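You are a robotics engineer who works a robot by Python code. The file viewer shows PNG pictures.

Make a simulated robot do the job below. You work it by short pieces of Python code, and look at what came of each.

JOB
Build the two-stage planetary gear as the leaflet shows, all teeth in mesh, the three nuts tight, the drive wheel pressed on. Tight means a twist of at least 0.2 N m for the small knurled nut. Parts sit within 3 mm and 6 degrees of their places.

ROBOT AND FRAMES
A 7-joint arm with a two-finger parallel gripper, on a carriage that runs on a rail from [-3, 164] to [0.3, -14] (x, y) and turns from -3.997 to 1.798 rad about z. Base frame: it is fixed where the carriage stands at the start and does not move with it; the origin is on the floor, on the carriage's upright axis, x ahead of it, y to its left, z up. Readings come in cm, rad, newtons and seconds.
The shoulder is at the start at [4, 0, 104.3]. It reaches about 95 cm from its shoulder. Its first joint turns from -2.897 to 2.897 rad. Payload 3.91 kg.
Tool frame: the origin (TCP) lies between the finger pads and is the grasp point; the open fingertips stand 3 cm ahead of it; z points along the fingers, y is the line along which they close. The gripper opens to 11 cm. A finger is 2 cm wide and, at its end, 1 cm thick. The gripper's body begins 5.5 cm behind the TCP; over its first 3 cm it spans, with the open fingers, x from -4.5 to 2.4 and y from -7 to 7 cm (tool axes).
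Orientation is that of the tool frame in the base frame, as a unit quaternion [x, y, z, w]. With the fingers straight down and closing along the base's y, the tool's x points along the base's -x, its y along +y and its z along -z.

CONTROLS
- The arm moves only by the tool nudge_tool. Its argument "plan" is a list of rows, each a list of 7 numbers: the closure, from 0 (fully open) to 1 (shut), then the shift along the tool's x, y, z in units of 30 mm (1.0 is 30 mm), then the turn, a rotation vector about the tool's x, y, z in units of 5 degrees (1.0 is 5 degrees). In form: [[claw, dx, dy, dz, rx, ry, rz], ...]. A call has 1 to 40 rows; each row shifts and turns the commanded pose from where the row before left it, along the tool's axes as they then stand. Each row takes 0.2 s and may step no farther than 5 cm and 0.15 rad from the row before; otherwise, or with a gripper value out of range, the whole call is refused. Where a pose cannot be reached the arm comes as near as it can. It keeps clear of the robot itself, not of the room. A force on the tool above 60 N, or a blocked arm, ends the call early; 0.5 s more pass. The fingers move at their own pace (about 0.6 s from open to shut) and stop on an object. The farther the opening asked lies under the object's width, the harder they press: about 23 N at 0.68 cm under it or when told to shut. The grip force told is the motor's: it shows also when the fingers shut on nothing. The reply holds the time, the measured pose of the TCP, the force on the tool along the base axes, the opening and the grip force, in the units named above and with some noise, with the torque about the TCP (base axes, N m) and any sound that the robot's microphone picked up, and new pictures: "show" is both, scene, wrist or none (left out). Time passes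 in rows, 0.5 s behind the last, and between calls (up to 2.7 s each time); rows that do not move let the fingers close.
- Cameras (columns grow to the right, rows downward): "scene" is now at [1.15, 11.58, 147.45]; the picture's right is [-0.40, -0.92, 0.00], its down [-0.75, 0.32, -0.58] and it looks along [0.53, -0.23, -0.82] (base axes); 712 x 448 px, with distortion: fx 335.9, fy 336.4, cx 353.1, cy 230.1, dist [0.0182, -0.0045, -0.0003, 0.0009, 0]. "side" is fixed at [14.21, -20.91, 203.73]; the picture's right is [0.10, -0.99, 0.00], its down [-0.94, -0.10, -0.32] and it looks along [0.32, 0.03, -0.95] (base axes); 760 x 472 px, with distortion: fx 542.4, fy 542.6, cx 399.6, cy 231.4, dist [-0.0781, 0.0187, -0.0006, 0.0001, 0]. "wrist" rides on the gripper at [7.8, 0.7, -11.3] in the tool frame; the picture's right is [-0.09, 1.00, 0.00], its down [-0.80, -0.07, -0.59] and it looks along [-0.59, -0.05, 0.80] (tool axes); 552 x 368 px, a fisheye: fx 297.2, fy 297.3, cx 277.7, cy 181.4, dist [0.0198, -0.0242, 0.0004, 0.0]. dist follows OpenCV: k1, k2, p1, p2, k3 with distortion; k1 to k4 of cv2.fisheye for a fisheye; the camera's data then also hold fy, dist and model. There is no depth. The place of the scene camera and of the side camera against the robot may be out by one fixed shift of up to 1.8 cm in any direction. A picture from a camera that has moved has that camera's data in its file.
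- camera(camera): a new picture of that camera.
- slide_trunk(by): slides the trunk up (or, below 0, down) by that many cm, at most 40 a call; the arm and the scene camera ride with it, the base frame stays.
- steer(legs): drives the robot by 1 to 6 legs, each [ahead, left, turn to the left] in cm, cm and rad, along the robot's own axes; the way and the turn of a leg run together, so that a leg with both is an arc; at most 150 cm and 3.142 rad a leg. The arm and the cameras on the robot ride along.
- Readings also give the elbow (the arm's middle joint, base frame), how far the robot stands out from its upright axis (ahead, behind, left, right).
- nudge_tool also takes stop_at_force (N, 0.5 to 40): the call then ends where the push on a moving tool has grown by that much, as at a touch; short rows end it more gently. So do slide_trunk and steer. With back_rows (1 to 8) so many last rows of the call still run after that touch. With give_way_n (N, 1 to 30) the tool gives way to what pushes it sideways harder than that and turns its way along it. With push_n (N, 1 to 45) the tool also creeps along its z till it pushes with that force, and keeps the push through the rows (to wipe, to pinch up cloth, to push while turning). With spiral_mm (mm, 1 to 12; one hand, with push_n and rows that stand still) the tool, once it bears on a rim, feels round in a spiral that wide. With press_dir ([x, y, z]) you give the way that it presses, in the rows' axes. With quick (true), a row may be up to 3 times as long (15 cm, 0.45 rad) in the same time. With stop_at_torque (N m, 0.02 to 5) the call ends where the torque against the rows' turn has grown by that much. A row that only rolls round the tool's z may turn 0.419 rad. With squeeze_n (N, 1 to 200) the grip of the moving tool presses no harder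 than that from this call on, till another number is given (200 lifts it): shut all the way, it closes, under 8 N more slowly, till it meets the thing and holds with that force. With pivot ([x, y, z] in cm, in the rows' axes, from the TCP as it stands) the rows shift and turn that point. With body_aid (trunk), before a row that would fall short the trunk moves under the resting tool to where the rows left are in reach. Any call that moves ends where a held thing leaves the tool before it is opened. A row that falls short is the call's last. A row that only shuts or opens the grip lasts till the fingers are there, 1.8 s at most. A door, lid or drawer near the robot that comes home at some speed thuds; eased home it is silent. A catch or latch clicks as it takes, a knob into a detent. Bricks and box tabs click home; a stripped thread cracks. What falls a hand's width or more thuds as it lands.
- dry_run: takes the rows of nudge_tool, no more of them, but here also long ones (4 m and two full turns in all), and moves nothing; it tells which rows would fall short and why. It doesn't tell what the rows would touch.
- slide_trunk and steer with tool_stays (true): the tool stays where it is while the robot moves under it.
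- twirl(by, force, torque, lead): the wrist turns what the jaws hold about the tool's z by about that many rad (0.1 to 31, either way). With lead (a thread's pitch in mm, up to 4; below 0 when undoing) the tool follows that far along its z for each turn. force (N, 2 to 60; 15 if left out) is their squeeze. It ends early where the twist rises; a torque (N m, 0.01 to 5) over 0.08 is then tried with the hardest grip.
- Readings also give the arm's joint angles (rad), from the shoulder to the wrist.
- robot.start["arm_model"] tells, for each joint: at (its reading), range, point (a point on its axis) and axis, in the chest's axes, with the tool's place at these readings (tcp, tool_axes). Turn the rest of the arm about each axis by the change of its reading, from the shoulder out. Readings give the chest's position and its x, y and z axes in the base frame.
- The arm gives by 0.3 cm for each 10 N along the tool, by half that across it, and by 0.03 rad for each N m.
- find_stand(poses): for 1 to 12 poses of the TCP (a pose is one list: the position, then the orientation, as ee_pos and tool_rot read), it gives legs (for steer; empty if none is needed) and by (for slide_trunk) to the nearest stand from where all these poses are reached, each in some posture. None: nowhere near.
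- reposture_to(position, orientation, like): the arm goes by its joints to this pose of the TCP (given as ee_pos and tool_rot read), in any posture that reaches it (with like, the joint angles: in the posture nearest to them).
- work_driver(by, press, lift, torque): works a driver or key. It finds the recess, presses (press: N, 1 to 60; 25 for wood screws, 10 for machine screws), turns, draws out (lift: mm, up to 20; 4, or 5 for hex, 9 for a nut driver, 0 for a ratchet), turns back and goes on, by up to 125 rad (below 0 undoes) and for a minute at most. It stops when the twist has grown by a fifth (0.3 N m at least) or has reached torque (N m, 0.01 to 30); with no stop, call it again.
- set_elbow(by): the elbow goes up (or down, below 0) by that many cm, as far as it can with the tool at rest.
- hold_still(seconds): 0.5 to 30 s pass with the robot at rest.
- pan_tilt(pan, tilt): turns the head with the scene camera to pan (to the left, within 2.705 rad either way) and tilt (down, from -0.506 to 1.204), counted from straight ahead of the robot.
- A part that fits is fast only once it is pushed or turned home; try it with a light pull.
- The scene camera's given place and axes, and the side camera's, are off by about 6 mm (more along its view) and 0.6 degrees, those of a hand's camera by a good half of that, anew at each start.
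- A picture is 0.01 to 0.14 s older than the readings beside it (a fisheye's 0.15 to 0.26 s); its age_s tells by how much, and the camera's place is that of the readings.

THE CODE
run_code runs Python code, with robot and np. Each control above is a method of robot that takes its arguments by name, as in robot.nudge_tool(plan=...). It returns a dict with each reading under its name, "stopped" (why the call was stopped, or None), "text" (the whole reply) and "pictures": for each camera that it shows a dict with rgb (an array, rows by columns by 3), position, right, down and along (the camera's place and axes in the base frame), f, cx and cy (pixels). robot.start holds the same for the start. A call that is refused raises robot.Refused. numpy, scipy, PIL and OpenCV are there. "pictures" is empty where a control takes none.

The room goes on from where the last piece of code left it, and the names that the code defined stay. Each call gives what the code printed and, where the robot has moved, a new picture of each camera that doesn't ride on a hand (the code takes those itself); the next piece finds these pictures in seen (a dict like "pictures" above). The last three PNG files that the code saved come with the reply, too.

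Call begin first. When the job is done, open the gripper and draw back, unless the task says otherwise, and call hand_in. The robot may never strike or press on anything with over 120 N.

Request:
begin()

```text
The code runs in /workdir/runs/start0.
t: 0.0
ee_pos: [17.7, -40.32, 115.72]
tool_rot: [0.0, 1.0, 0.0, 0.0]
ft_force: [-0.6, -0.1, -0.3]
moment: [0.0, 0.0, -0.02]
finger_gap: 11.0
gripper_force: 0.0
joint angles: [0.759, 0.091, -0.52, 1.751, 0.047, 1.312, -1.288]
elbow: [7.45, -6.05, 142.07]
trunk travel left (down, up): [-48.8, 10.2]
robot x, y, heading: [0.27, 0.04, 0.001]
stands out: [22.5, 20.9, 185.2, 47.3]
chest position: [0.01, -0.0, 104.36]
chest axes: [[1.0, 0.0, 0.0], [0.0, 1.0, 0.0], [0.0, 0.0, 1.0]]
head pan, tilt: [-0.408, 0.956]
at 0 s; pictures: scene, side
```

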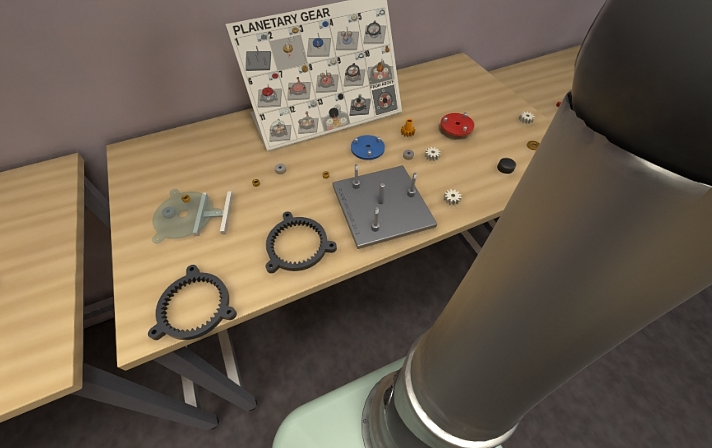

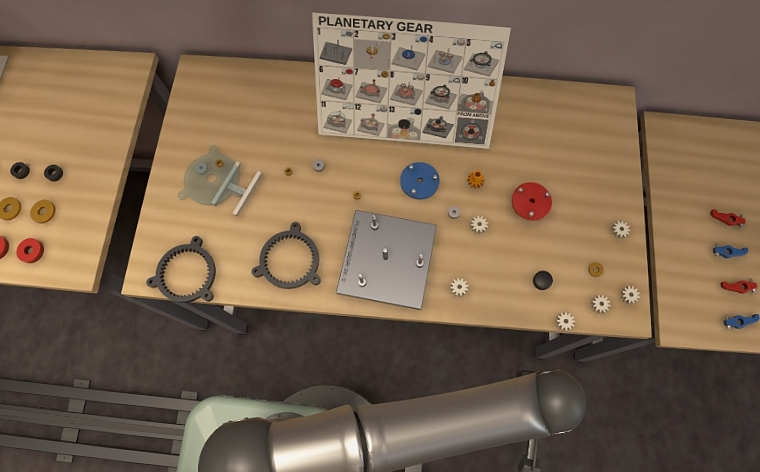

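```python
import pprint
def brief(d):
    out={}
    for k,v in d.items():
        if k=='pictures':
            out[k]={c:{kk:(vv if kk!='rgb' else vv.shape) for kk,vv in p.items()} for c,p in v.items()}
        else: out[k]=v
    return out
pprint.pprint(brief(robot.start),width=200)
from PIL import Image
import cv2
im=robot.start['pictures']['side']['rgb']
Image.fromarray(im[0:160,300:520]).resize((1320,960),Image.LANCZOS).save('a.png')
Image.fromarray(im[130:350,130:660]).resize((1590,660),Image.LANCZOS).save('b.png')
print([m for m in dir(robot) if not m.startswith('_')])
```

```text
{'arm_model': {'at': [0.75887, 0.09111, -0.51976, 1.75057, 0.04677, 1.31214, -1.28858],
               'axis': [[0.0, 0.0, -1.0], [0.6881, 0.7256, 0.0], [0.066, -0.0626, 0.9959], [0.9561, 0.2895, -0.0452], [0.2691, -0.9285, -0.2557], [0.9605, 0.2783, 0.0001], [0.0, 0.0, -1.0]],
               'point': [[4.0, 0.0, -16.0], [4.0, 0.0, 0.0], [4.75, -0.71, 11.35], [7.59, -5.99, 37.54], [11.13, -17.56, 38.25], [17.71, -40.3, 31.99], [17.71, -40.29, 24.99]],
               'range': [[-2.86234, 2.86234], [-1.46608, 2.05949], [-2.56563, 2.56563], [0.03491, 2.56563], [-2.86234, 2.86234], [-2.00713, 2.00713], [-3.00197, 3.00197]],
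               'slides': [False, False, False, False, False, False, False],
               'tcp': [17.71, -40.29, 11.49],
               'tool_axes': [[-1.0, 0.0001, 0.0], [0.0001, 1.0, 0.0], [0.0, 0.0, -1.0]]},
 'chest axes': [[1.0, 0.0, 0.0], [0.0, 1.0, 0.0], [0.0, 0.0, 1.0]],
 'chest position': [0.01, -0.0, 104.36],
 'ee_pos': [17.7, -40.32, 115.72],
 'elbow': [7.45, -6.05, 142.07],
 'finger_gap': 11.0,
 'ft_force': [-0.6, -0.1, -0.3],
 'gripper_force': 0.0,
 'head pan, tilt': [-0.408, 0.956],
 'joint angles': [0.759, 0.091, -0.52, 1.751, 0.047, 1.312, -1.288],
 'moment': [0.0, 0.0, -0.02],
 'pictures': {'scene': {'age_s': 0.041,
                        'along': array([ 0.5295, -0.2296, -0.8167]),
                        'cx': 353.1,
                        'cy': 230.1,
                        'dist': array([ 0.0182, -0.0045, -0.0003,  0.0009,  0.    ]),
                        'down': array([-0.7492,  0.3249, -0.5771]),
                        'f': 335.9,
                        'fy': 336.4,
                        'model': 'radial',
                        'position': array([  1.15,  11.58, 147.45]),
                        'rgb': (448, 712, 3),
                        'right': array([-0.3979, -0.9174,  0.    ])},
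              'side': {'age_s': 0.083,
                       'along': array([ 0.3187,  0.0328, -0.9473]),
                       'cx': 399.6,
                       'cy': 231.4,
                       'dist': array([-0.0781,  0.0187, -0.0006,  0.0001,  0.    ]),
                       'down': array([-0.9423, -0.0971, -0.3204]),
                       'f': 542.4,
                       'fy': 542.6,
                       'model': 'radial',
                       'position': array([ 14.21, -20.91, 203.73]),
                       'rgb': (472, 760, 3),
                       'right': array([ 0.1025, -0.9947,  0.    ])},
              'wrist': {'age_s': 0.195,
                        'along': array([ 0.5926, -0.0528, -0.8038]),
                        'cx': 277.7,
                        'cy': 181.4,
                        'dist': array([ 0.0198, -0.0242,  0.0004,  0.    ]),
                        'down': array([ 0.8007, -0.0712,  0.5949]),
                        'f': 297.2,
                        'fy': 297.3,
                        'model': 'fisheye',
                        'position': array([  9.9 , -39.73, 127.15]),
                        'rgb': (368, 552, 3),
                        'right': array([ 8.860e-02,  9.961e-01, -2.000e-04])}},
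 'robot x, y, heading': [0.27, 0.04, 0.001],
 'stands out': [22.5, 20.9, 185.2, 47.3],
 'stopped': None,
 't': 0.0,
 'text': 't: 0.0\n'
         'ee_pos: [17.7, -40.32, 115.72]\n'
         'tool_rot: [0.0, 1.0, 0.0, 0.0]\n'
         'ft_force: [-0.6, -0.1, -0.3]\n'
         'moment: [0.0, 0.0, -0.02]\n'
         'finger_gap: 11.0\n'
         'gripper_force: 0.0\n'
         'joint angles: [0.759, 0.091, -0.52, 1.751, 0.047, 1.312, -1.288]\n'
         'elbow: [7.45, -6.05, 142.07]\n'
         'trunk travel left (down, up): [-48.8, 10.2]\n'
         'robot x, y, heading: [0.27, 0.04, 0.001]\n'
         'stands out: [22.5, 20.9, 185.2, 47.3]\n'
         'chest position: [0.01, -0.0, 104.36]\n'
         'chest axes: [[1.0, 0.0, 0.0], [0.0, 1.0, 0.0], [0.0, 0.0, 1.0]]\n'
         'head pan, tilt: [-0.408, 0.956]',
 'tool_rot': [0.0, 1.0, 0.0, 0.0],
 'trunk travel left (down, up)': [-48.8, 10.2]}
['Refused', 'start']
at 0 s; pictures: a.png, b.png
```

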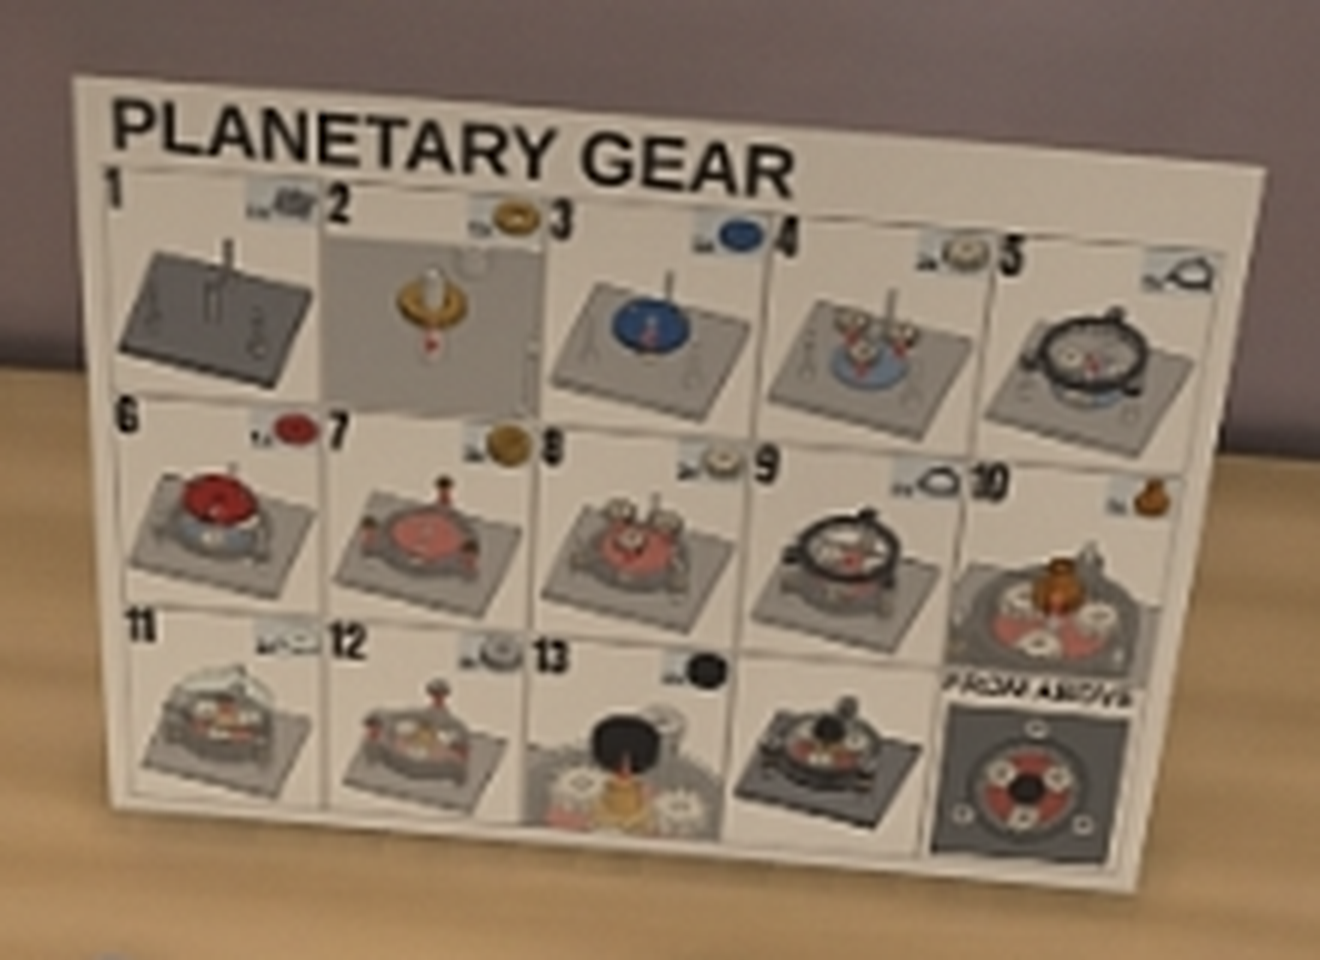

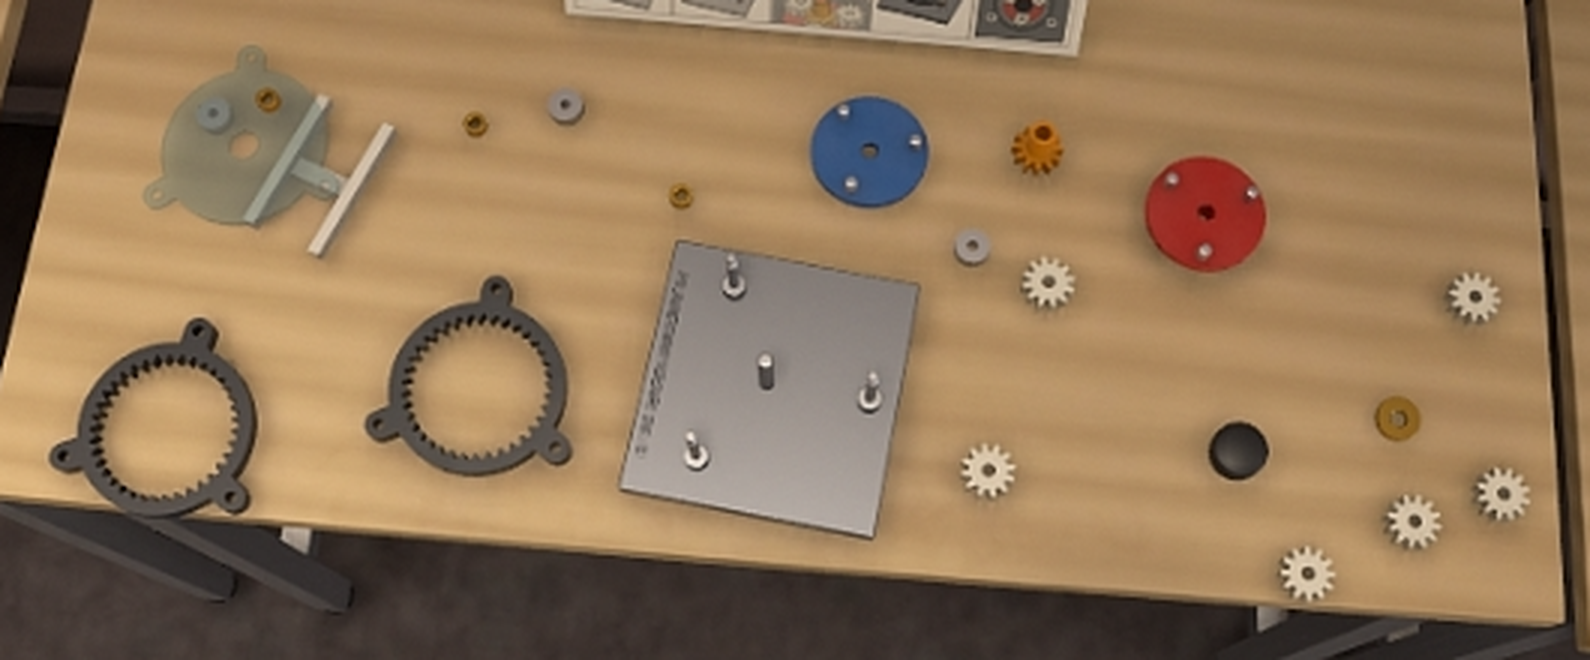

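```python
import time
from scipy.spatial.transform import Rotation as Rot
from scipy.optimize import least_squares
np.set_printoptions(precision=3,suppress=True,linewidth=160)
def Kmat(p): return np.array([[p['f'],0,p['cx']],[0,p['fy'],p['cy']],[0,0,1.]])
def Rcam(p): return np.array([p['right'],p['down'],p['along']],float)  # rows
def proj(p,X):
    X=np.atleast_2d(np.array(X,float))
    c=(X-np.array(p['position']))@Rcam(p).T
    d=np.array(p['dist'],float)
    if p['model']=='fisheye':
        r=np.hypot(c[:,0],c[:,1]); th=np.arctan2(r,c[:,2])
        td=th*(1+d[0]*th**2+d[1]*th**4+d[2]*th**6+d[3]*th**8)
        s=td/np.maximum(r,1e-12)
        x=c[:,0]*s;y=c[:,1]*s
    else:
        a=c[:,0]/c[:,2];b=c[:,1]/c[:,2];r2=a*a+b*b
        k=1+d[0]*r2+d[1]*r2**2+d[4]*r2**3
        x=a*k+2*d[2]*a*b+d[3]*(r2+2*a*a); y=b*k+d[2]*(r2+2*b*b)+2*d[3]*a*b
    return np.stack([p['f']*x+p['cx'],p['fy']*y+p['cy']],1)
def ray(p,uv):
    uv=np.atleast_2d(np.array(uv,float))
    d=np.array(p['dist'],float)
    if p['model']=='fisheye':
        x=(uv[:,0]-p['cx'])/p['f'];y=(uv[:,1]-p['cy'])/p['fy']
        td=np.hypot(x,y);th=td.copy()
        for _ in range(20):
            th=td/(1+d[0]*th**2+d[1]*th**4+d[2]*th**6+d[3]*th**8)
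        s=np.sin(th)/np.maximum(td,1e-12)
        v=np.stack([x*s,y*s,np.cos(th)],1)
    else:
        n=cv2.undistortPoints(uv.reshape(-1,1,2),Kmat(p),d).reshape(-1,2)
        v=np.c_[n,np.ones(len(n))];v/=np.linalg.norm(v,axis=1)[:,None]
    return v@Rcam(p)
def onz(p,uv,z):
    v=ray(p,uv);o=np.array(p['position'])
    return o+v*((z-o[2])/v[:,2])[:,None]
def tri(obs):
    A=np.zeros((3,3));b=np.zeros(3)
    for p,uv in obs:
        v=ray(p,uv)[0];M=np.eye(3)-np.outer(v,v);A+=M;b+=M@np.array(p['position'])
    X=np.linalg.solve(A,b)
    return X,[np.round(proj(p,X)[0]-np.array(uv),1) for p,uv in obs]
S0=robot.start['pictures']['side'];C0=robot.start['pictures']['scene']
for n,a,b in [('tableFL',(121,292),(118,367)),('tableBL',(181,55),(107,145)),('tableBR',(635,87),(466,54)),('blue',(420,180),(367.5,147)),('gear',(459.5,287),(453,196.5)),('plateFL',(337,293),(357,246)),('plateFR',(421,309),(437,226)),('black',(543,280),(507,164)),('leafTL',(312,13),(226,24)),('leafBL',(318,135),(268,149)),('leafBR',(489,148),(402,113)),('lid',(211,178),(181,214))]:
    print(n,tri([(S0,a),(C0,b)]))
Image.fromarray(C0['rgb'][130:350,120:560]).resize((1760,880),Image.LANCZOS).save('a.png')
Image.fromarray(robot.start['pictures']['wrist']['rgb']).save('b.png')
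```

```text
tableFL (array([33.982, 47.159, 79.382]), [array([2.5, 0.7]), array([-3.6,  0.4])])
tableBL (array([98.834, 46.675, 82.568]), [array([2.4, 0.9]), array([-2.7, -0.4])])
tableBR (array([ 99.366, -74.706,  83.829]), [array([2.9, 4.1]), array([-3.2, -1.6])])
blue (array([ 67.461, -20.847,  83.965]), [array([2. , 2.3]), array([-2.4, -1. ])])
gear (array([ 41.76 , -31.89 ,  85.145]), [array([1.7, 3.1]), array([-2.9, -1.6])])
plateFL (array([37.933, -4.768, 84.81 ]), [array([1.5, 2. ]), array([-2.3, -1.1])])
plateFR (array([ 35.969, -23.829,  84.721]), [array([1.8, 3.5]), array([-3.3, -1.9])])
black (array([ 45.065, -50.288,  85.914]), [array([1.5, 3. ]), array([-2.6, -1.3])])
leafTL (array([ 92.431,   5.466, 110.267]), [array([2.4, 1.5]), array([-2.5, -1. ])])
leafBL (array([76.738,  5.175, 84.771]), [array([2.5, 1.9]), array([-2.7, -0.9])])
leafBR (array([ 77.771, -37.142,  83.676]), [array([2.4, 3. ]), array([-2.8, -1.3])])
lid (array([63.361, 29.999, 83.804]), [array([1.6, 0.7]), array([-1.8, -0.2])])
at 0 s; pictures: a.png, b.png
```

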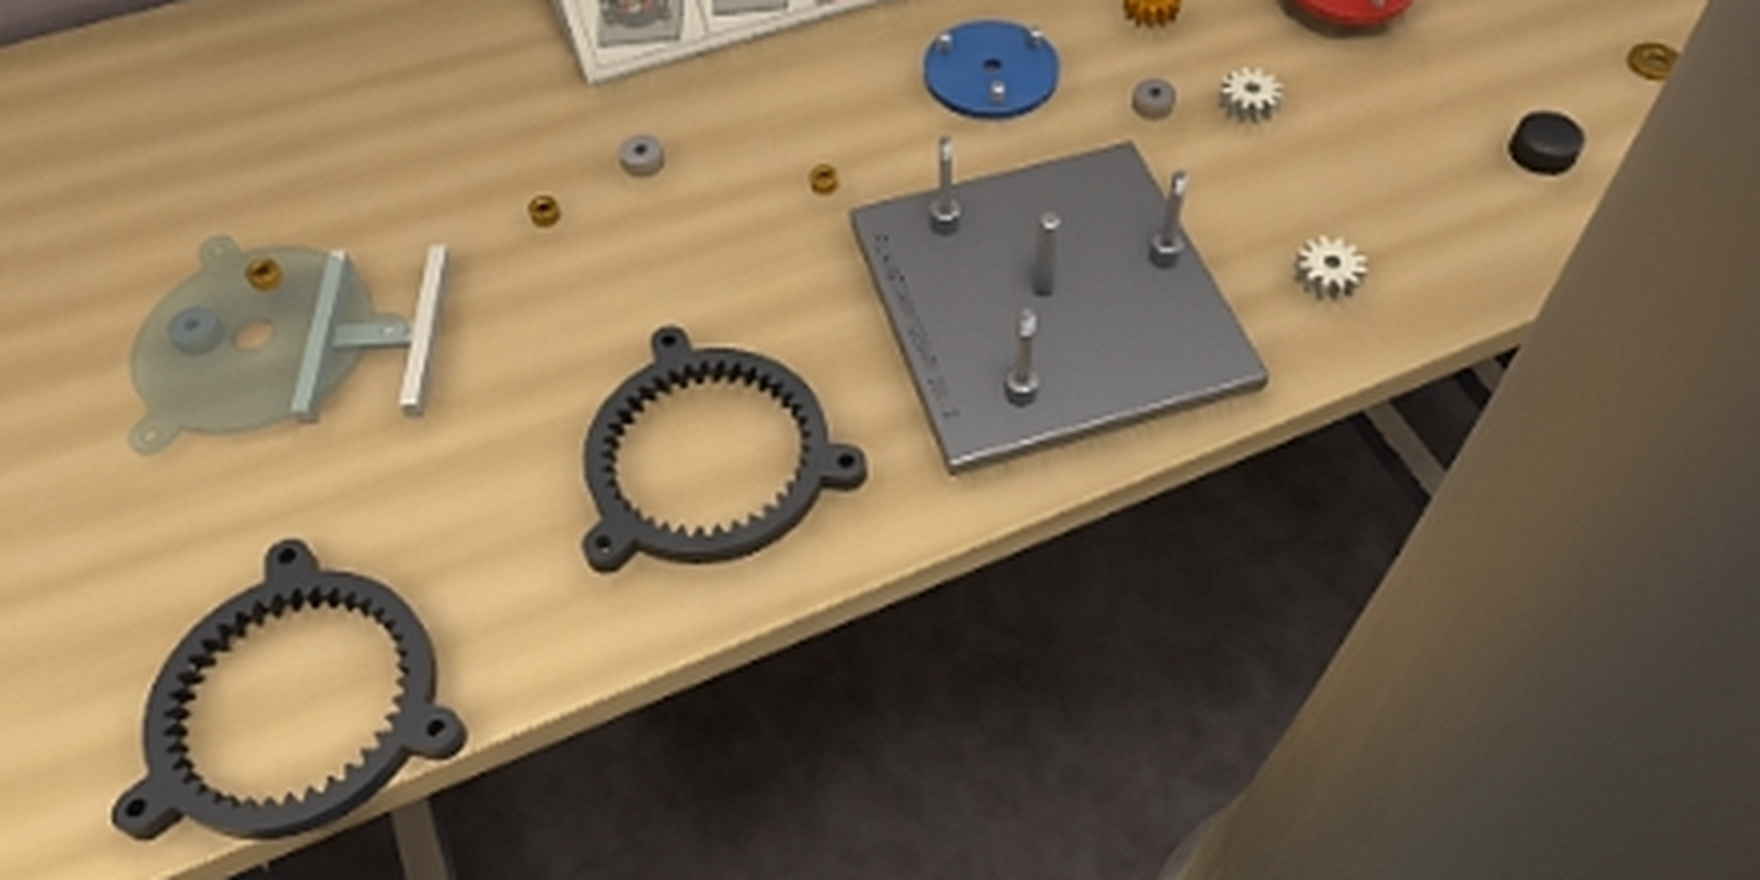

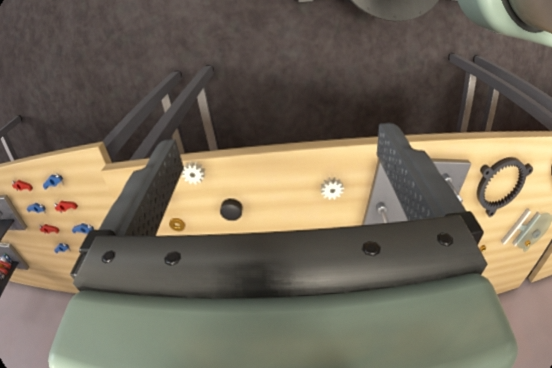

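```python
cur=dict(robot.start)
CLAW=[0.0]
def upd(r):
    global cur
    if 'ee_pos' in r: cur=r
    return r
def P(): return np.array(cur['ee_pos'],float)
def Rm(): return Rot.from_quat(cur['tool_rot'])
def down(yaw_deg=0,tilt_deg=0):
    # yaw 0: camera on the robot side (tool x = -X); tilt about the tool's y
    return Rot.from_euler('z',yaw_deg,degrees=True)*Rot.from_quat([0,1,0,0])*Rot.from_euler('y',tilt_deg,degrees=True)
def mkrows(p0,R0,p1,R1,claw,step=3.0,astep=0.1,ease=False):
    p0=np.array(p0,float);p1=np.array(p1,float)
    rv=(R0.inv()*R1).as_rotvec()
    n=int(max(1,np.ceil(np.linalg.norm(p1-p0)/step-1e-6),np.ceil(np.linalg.norm(rv)/astep-1e-6)))
    rows=[];Rp=R0
    for i in range(n):
        d=Rp.inv().apply((p1-p0)/n)
        rows.append([claw]+list(d/3.0)+list(np.degrees(rv/n)/5.0))
        Rp=Rp*Rot.from_rotvec(rv/n)
    return [[float(x) for x in r] for r in rows]
def st(r=None,tag=''):
    r=r or cur
    R=Rot.from_quat(r['tool_rot']); e=(R*Rot.from_quat([0,1,0,0]).inv()).as_euler('xyz',degrees=True)
    print(tag,'t',r['t'],'p',r['ee_pos'],'rpy',np.round(e,2),'F',r['ft_force'],'M',r['moment'],'gap',r['finger_gap'],'gf',r['gripper_force'],'stop',r['stopped'])
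def goto(p=None,R=None,claw=None,step=3.0,astep=0.1,pr=True,**kw):
    if claw is None: claw=CLAW[0]
    CLAW[0]=claw
    p=P() if p is None else np.array(p,float); R=Rm() if R is None else R
    rows=mkrows(P(),Rm(),p,R,claw,step,astep)
    for i in range(0,len(rows),40):
        r=upd(robot.nudge_tool(plan=rows[i:i+40],**kw))
        if r['stopped']: break
    if pr: st(r)
    return r
PICS=[]
def cam(name='wrist',save=None,scale=2):
    r=robot.camera(camera=name); upd(r)
    p=r['pictures'][name]; p['tcp']=P().copy(); p['quat']=list(cur['tool_rot']); p['q']=cur.get('joint angles'); p['id']=len(PICS)
    PICS.append(p)
    if save: 
        im=Image.fromarray(p['rgb']); im.resize((im.width*scale,im.height*scale),Image.BICUBIC).save(save)
    return p
rows=mkrows(P(),Rm(),[45,-15,112],down(0),0)
print(robot.dry_run(plan=rows)['text'])
r=goto([45,-15,112],down(0))
print(r['text'])
r=robot.camera(camera='wrist'); print(r.keys()); print(r['text'])
p=cam('wrist','a.png')
```

```text
every row is in reach
 t 3.1 p [45.15, -14.99, 111.92] rpy [0. 0. 0.] F [0.2, -0.2, -0.7] M [0.0, -0.01, 0.03] gap 11.0 gf 0.1 stop None
t: 3.1
ee_pos: [45.15, -14.99, 111.92]
tool_rot: [0.0, 1.0, 0.0, 0.0]
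ft_force: [0.2, -0.2, -0.7]
moment: [0.0, -0.01, 0.03]
finger_gap: 11.0
gripper_force: 0.1
joint angles: [0.267, 0.133, -0.089, 1.798, 0.012, 1.213, -0.36]
elbow: [12.28, -2.74, 141.46]
joints allow a turn about the tool's z of: [3.316, -2.618]
trunk travel left (down, up): [-48.8, 10.2]
robot x, y, heading: [0.27, 0.04, 0.001]
stands out: [50.2, 20.9, 185.2, 35.2]
chest position: [-0.01, -0.01, 104.36]
chest axes: [[1.0, 0.0, 0.0002], [0.0, 1.0, 0.0001], [-0.0002, -0.0001, 1.0]]
head pan, tilt: [-0.408, 0.956]
dict_keys(['stopped', 'text', 'taken', 'pictures'])
taken
at 3 s; pictures: scene, side, a.png
```

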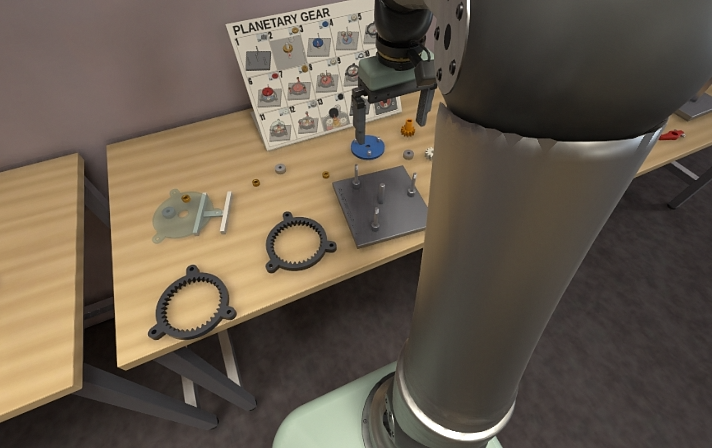

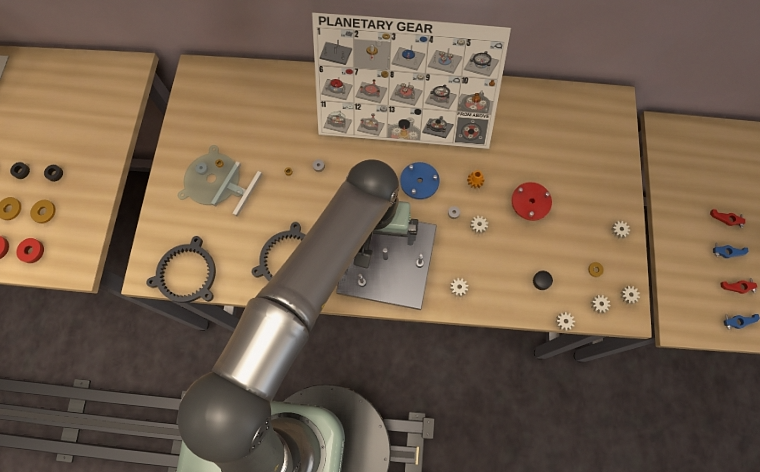

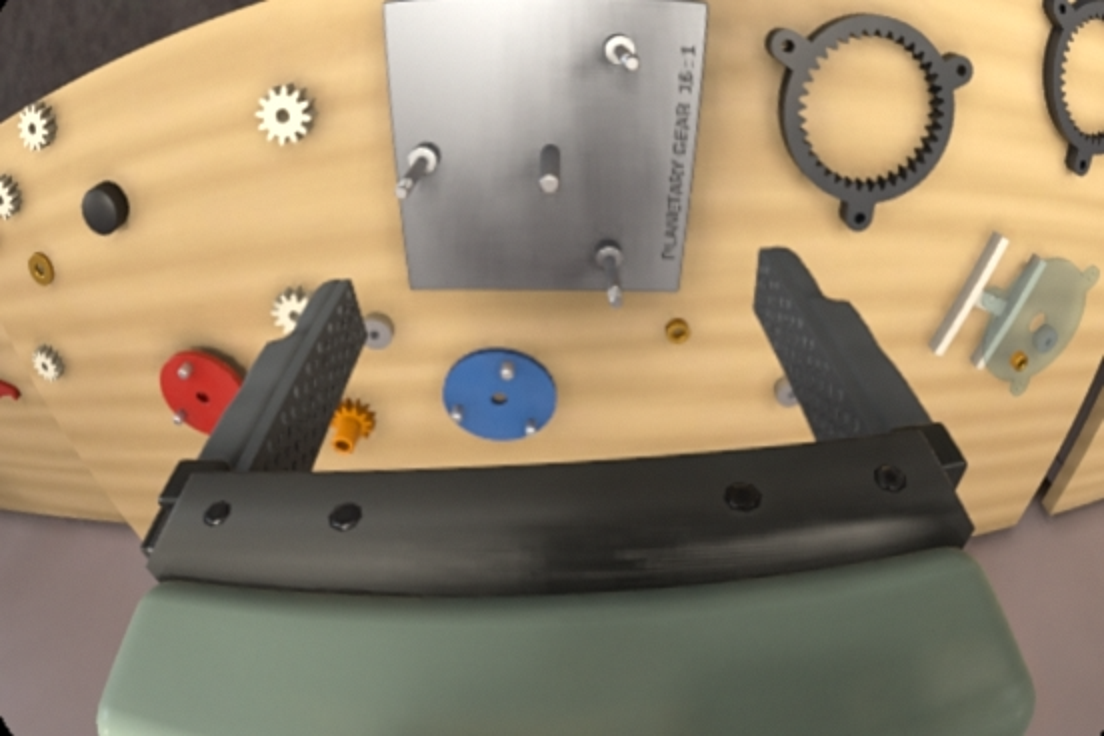

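```python
R=down(0,-40)
tg=[75,-16.7,108]
print(robot.dry_run(plan=mkrows(P(),Rm(),tg,R,0))['text'])
goto(tg,R)
p=cam()
Image.fromarray(p['rgb'][::-1,::-1]).resize((1656,1104),Image.LANCZOS).save('a.png')
```

```text
every row is in reach
 t 5.8 p [74.64, -16.72, 107.96] rpy [  0.14 -40.13  -0.05] F [0.3, -0.3, 0.1] M [0.05, 0.01, 0.0] gap 11.0 gf 0.0 stop None
at 6 s; pictures: scene, side, a.png
```

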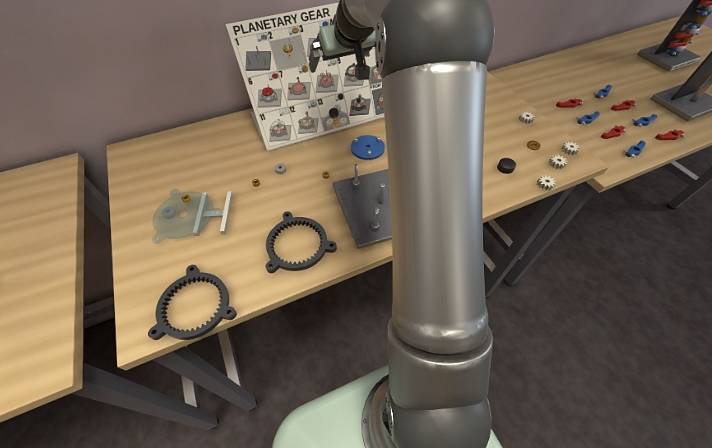

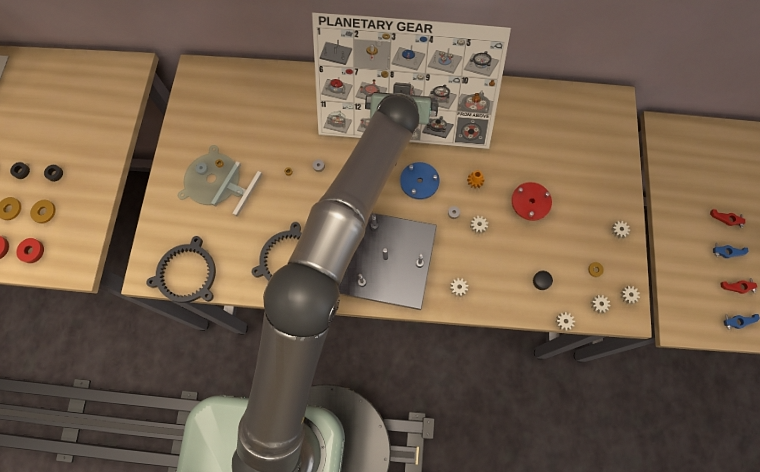

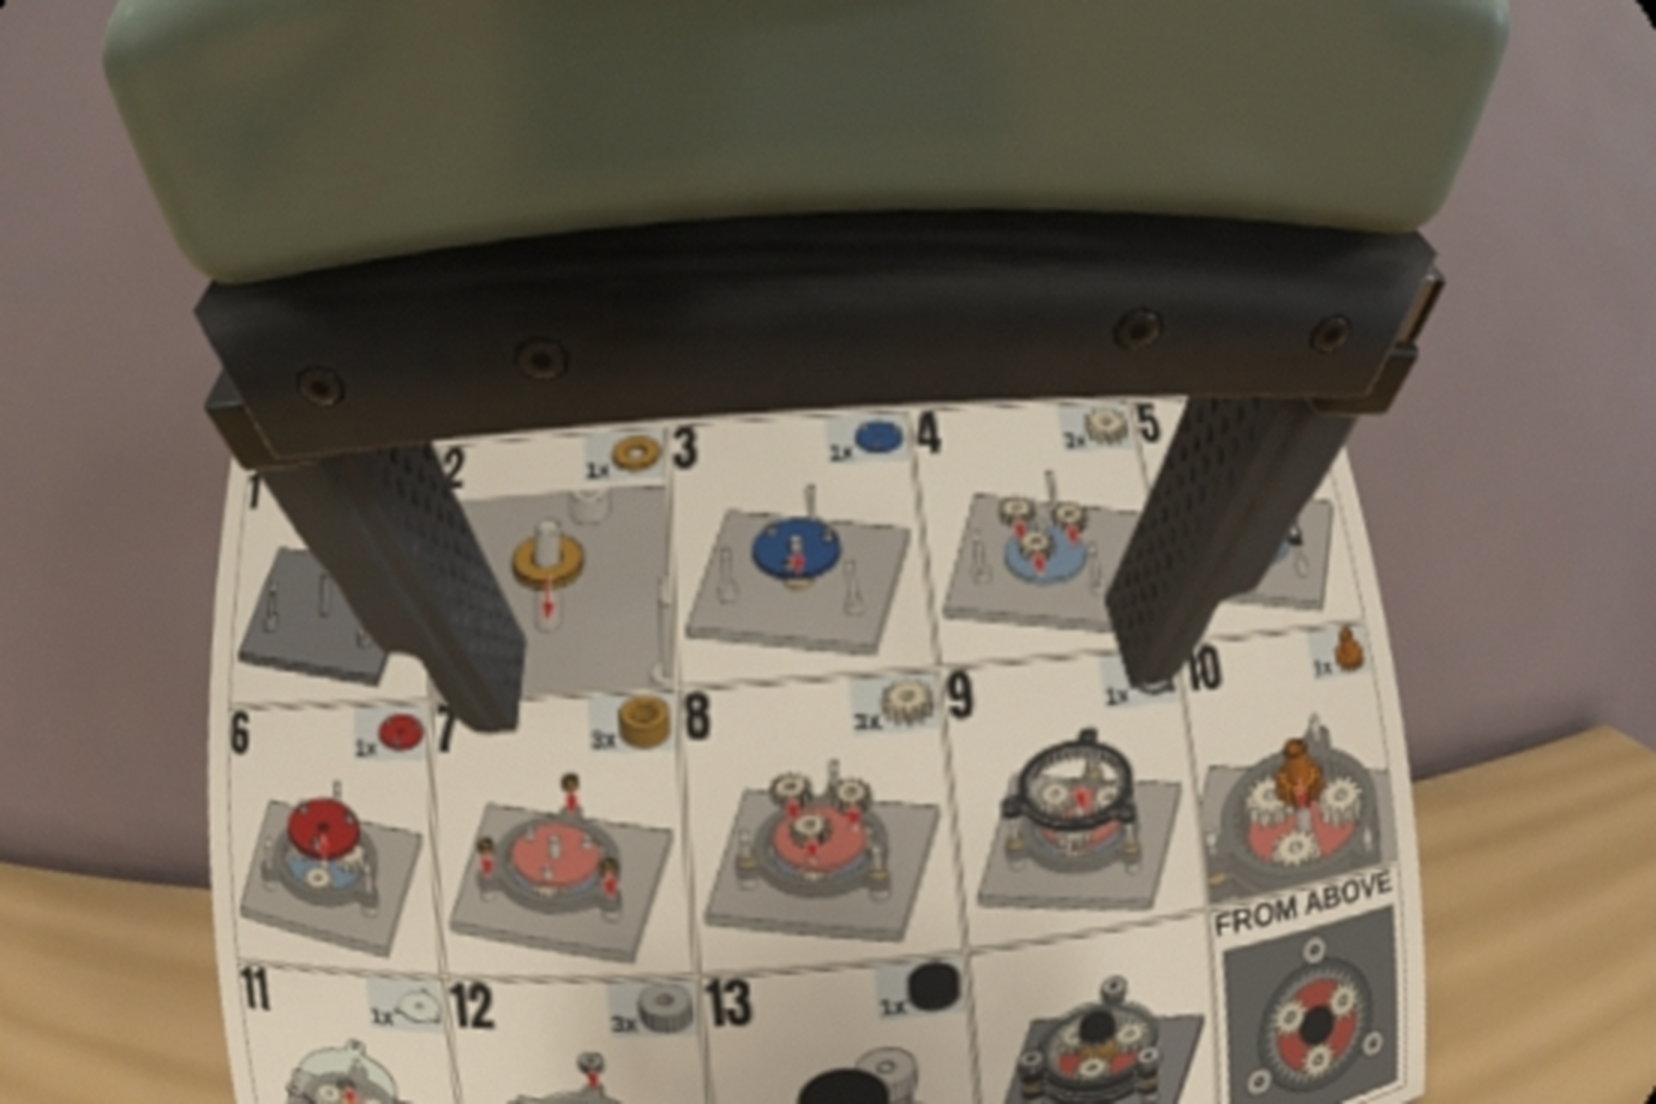

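```python
def savew(p,name,box=None,scale=3,flip=True):
    im=p['rgb']
    if box: im=im[box[1]:box[3],box[0]:box[2]]
    if flip: im=im[::-1,::-1]
    Image.fromarray(np.ascontiguousarray(im)).resize((int(im.shape[1]*scale),int(im.shape[0]*scale)),Image.BICUBIC).save(name)
goto([73,-6,98],down(0,-35));p=cam();savew(p,'a.png',(60,0,500,240),3.5)
goto([73,-26,98],down(0,-35));p=cam();savew(p,'b.png',(60,0,500,240),3.5)
goto([80,-26,110],down(0,-40));p=cam();savew(p,'c.png',(60,0,500,240),3.5)
```

```text
t 7.2 p [73.25, -6.05, 97.71] rpy [ -0.44 -34.91   0.26] F [0.4, -0.3, 1.2] M [0.03, -0.01, -0.01] gap 11.0 gf 0.0 stop None
 t 9.0 p [73.02, -25.98, 98.07] rpy [  0.13 -35.06  -0.04] F [0.2, -0.3, -0.2] M [-0.02, 0.01, 0.01] gap 11.0 gf 0.0 stop None
 t 10.4 p [80.08, -26.18, 109.99] rpy [  0.   -39.52   0.  ] F [0.6, -0.1, 1.1] M [-0.01, -0.06, -0.03] gap 11.0 gf 0.1 stop None
at 10 s; pictures: scene, side, a.png, b.png, c.png
```

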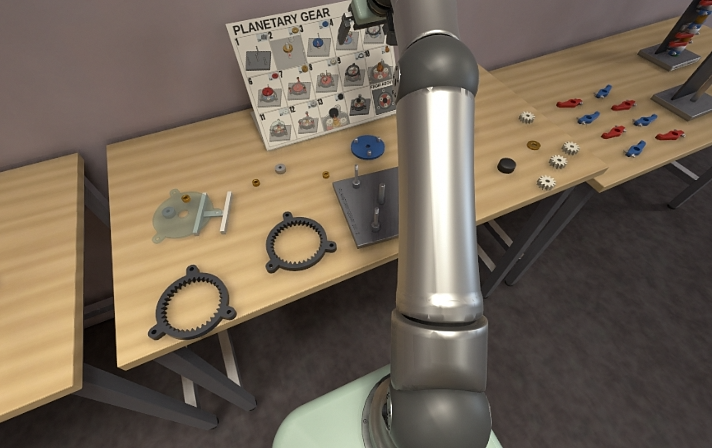

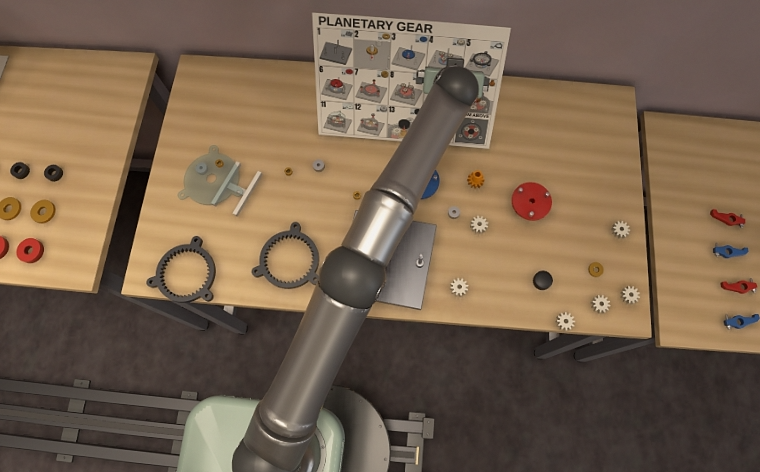

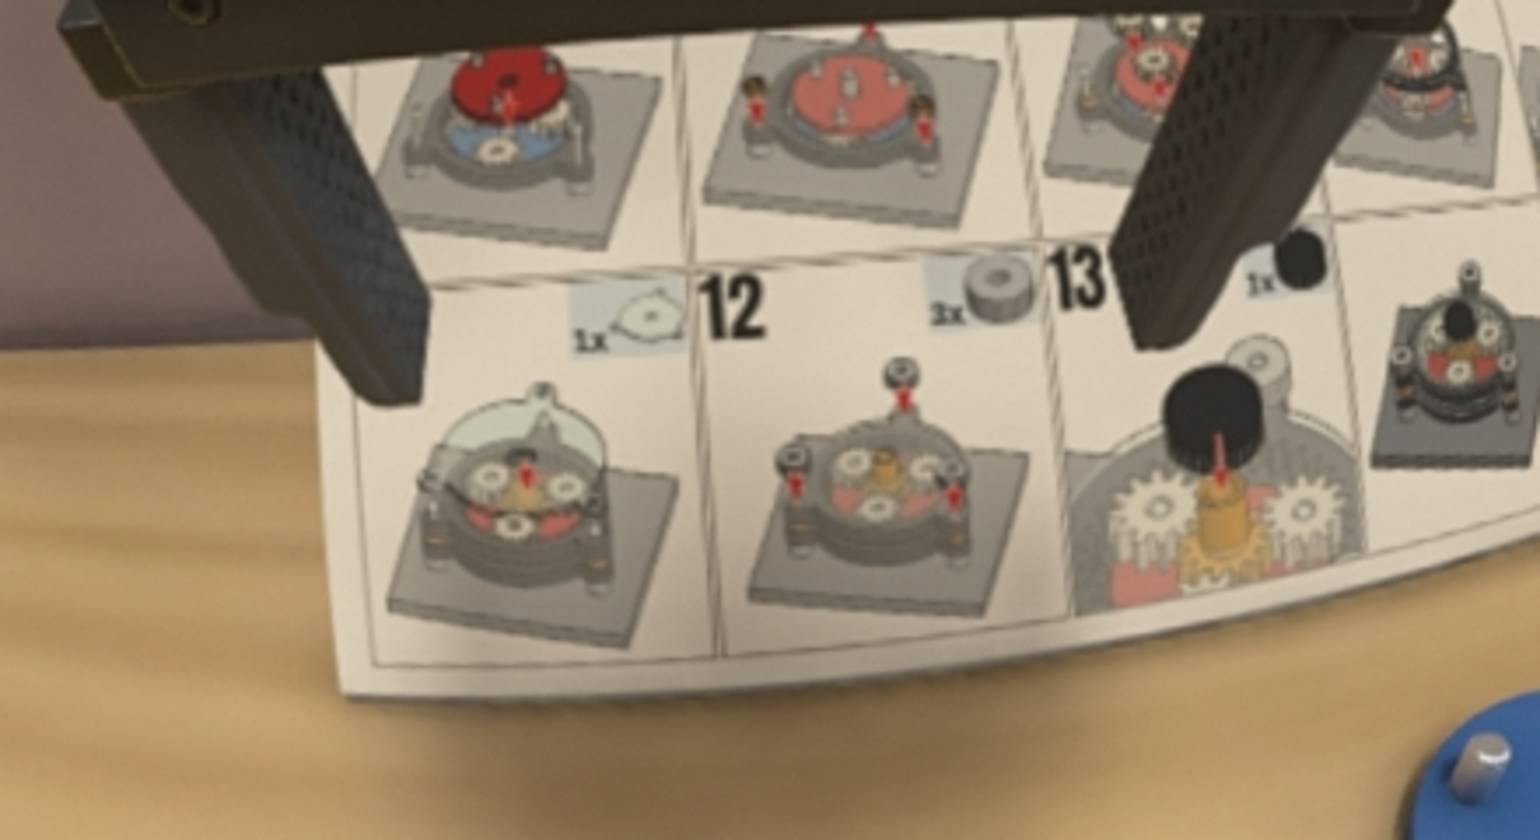

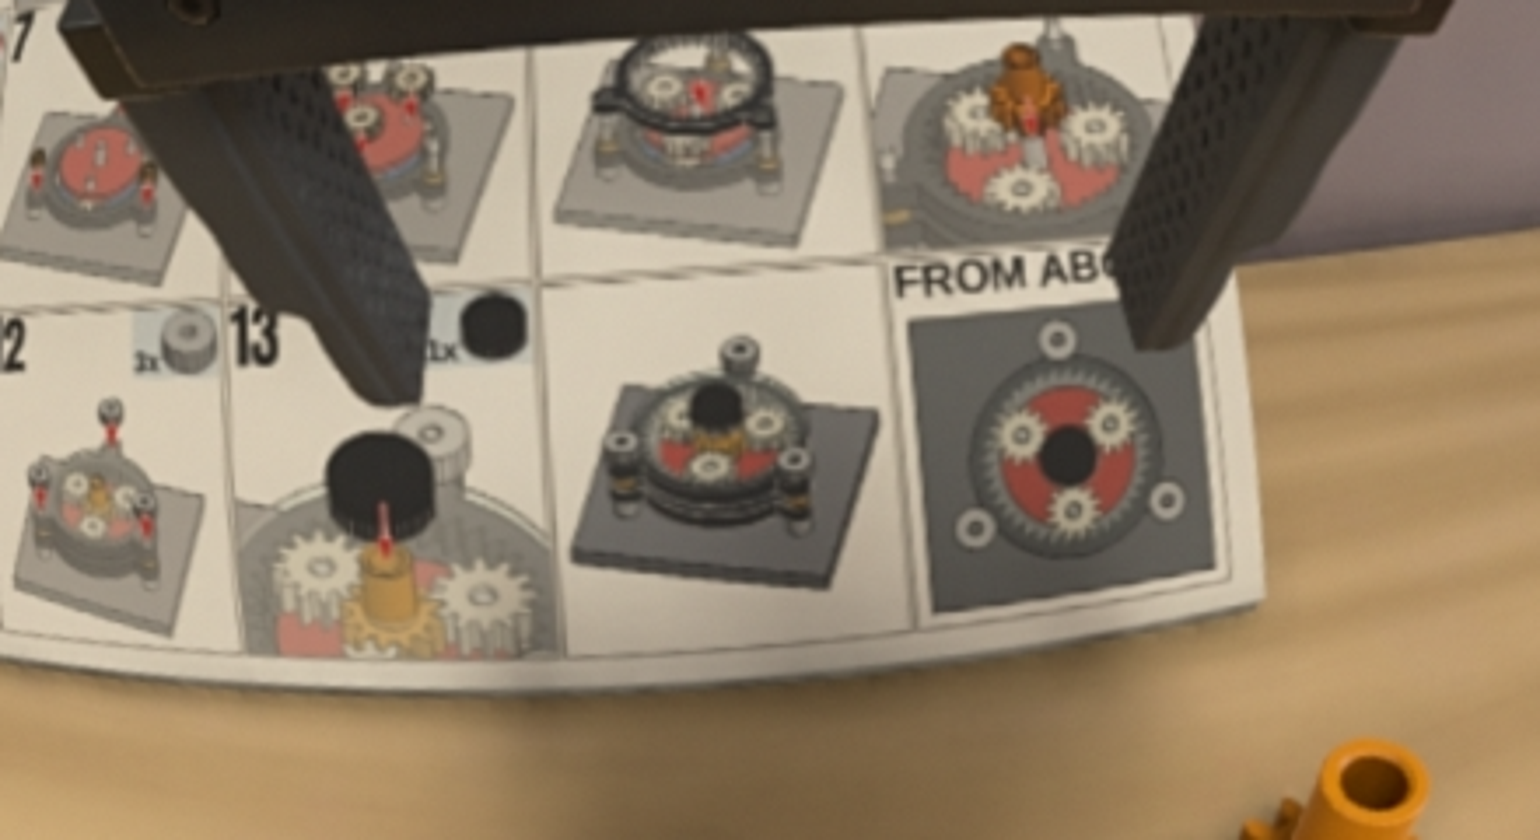

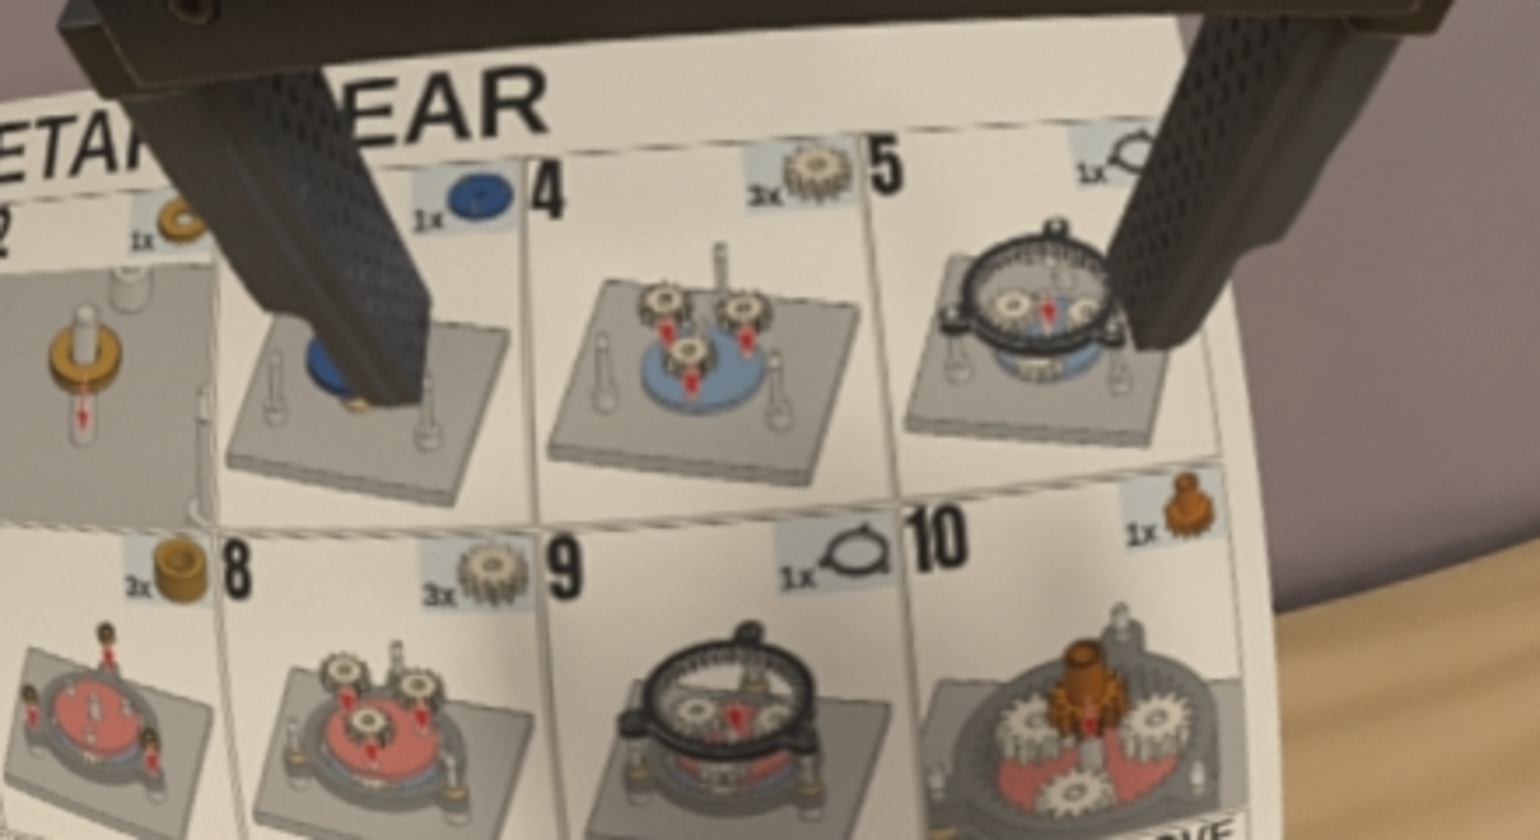

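```python
goto([66,-15,106],down(0,-15))
goto([62,26,100],down(0,0));p=cam();savew(p,'a.png',(60,0,500,240),3.5)
goto([64,27,95],down(0,-30));p=cam();savew(p,'b.png',(60,0,500,240),3.5)
goto([62,26,97],down(70,-20));p=cam();savew(p,'c.png',(60,0,500,240),3.5)
```

```text
t 12.2 p [65.89, -14.62, 105.95] rpy [  0.02 -15.4   -0.12] F [0.1, -0.3, -0.1] M [0.01, 0.0, -0.01] gap 11.0 gf 0.0 stop None
 t 15.4 p [61.86, 25.62, 100.27] rpy [ 0.11 -0.11 -0.  ] F [0.0, -0.5, -0.9] M [0.01, 0.0, 0.01] gap 11.0 gf 0.0 stop None
 t 17.0 p [64.17, 27.25, 95.02] rpy [ -0.13 -29.91   0.03] F [-0.5, -0.8, -0.2] M [0.01, -0.02, 0.01] gap 11.0 gf 0.0 stop None
 t 20.0 p [61.98, 25.9, 97.22] rpy [  0.08 -19.9   70.24] F [-0.3, -0.1, -0.6] M [-0.01, -0.01, 0.0] gap 11.0 gf 0.1 stop None
at 20 s; pictures: scene, side, a.png, b.png, c.png
```

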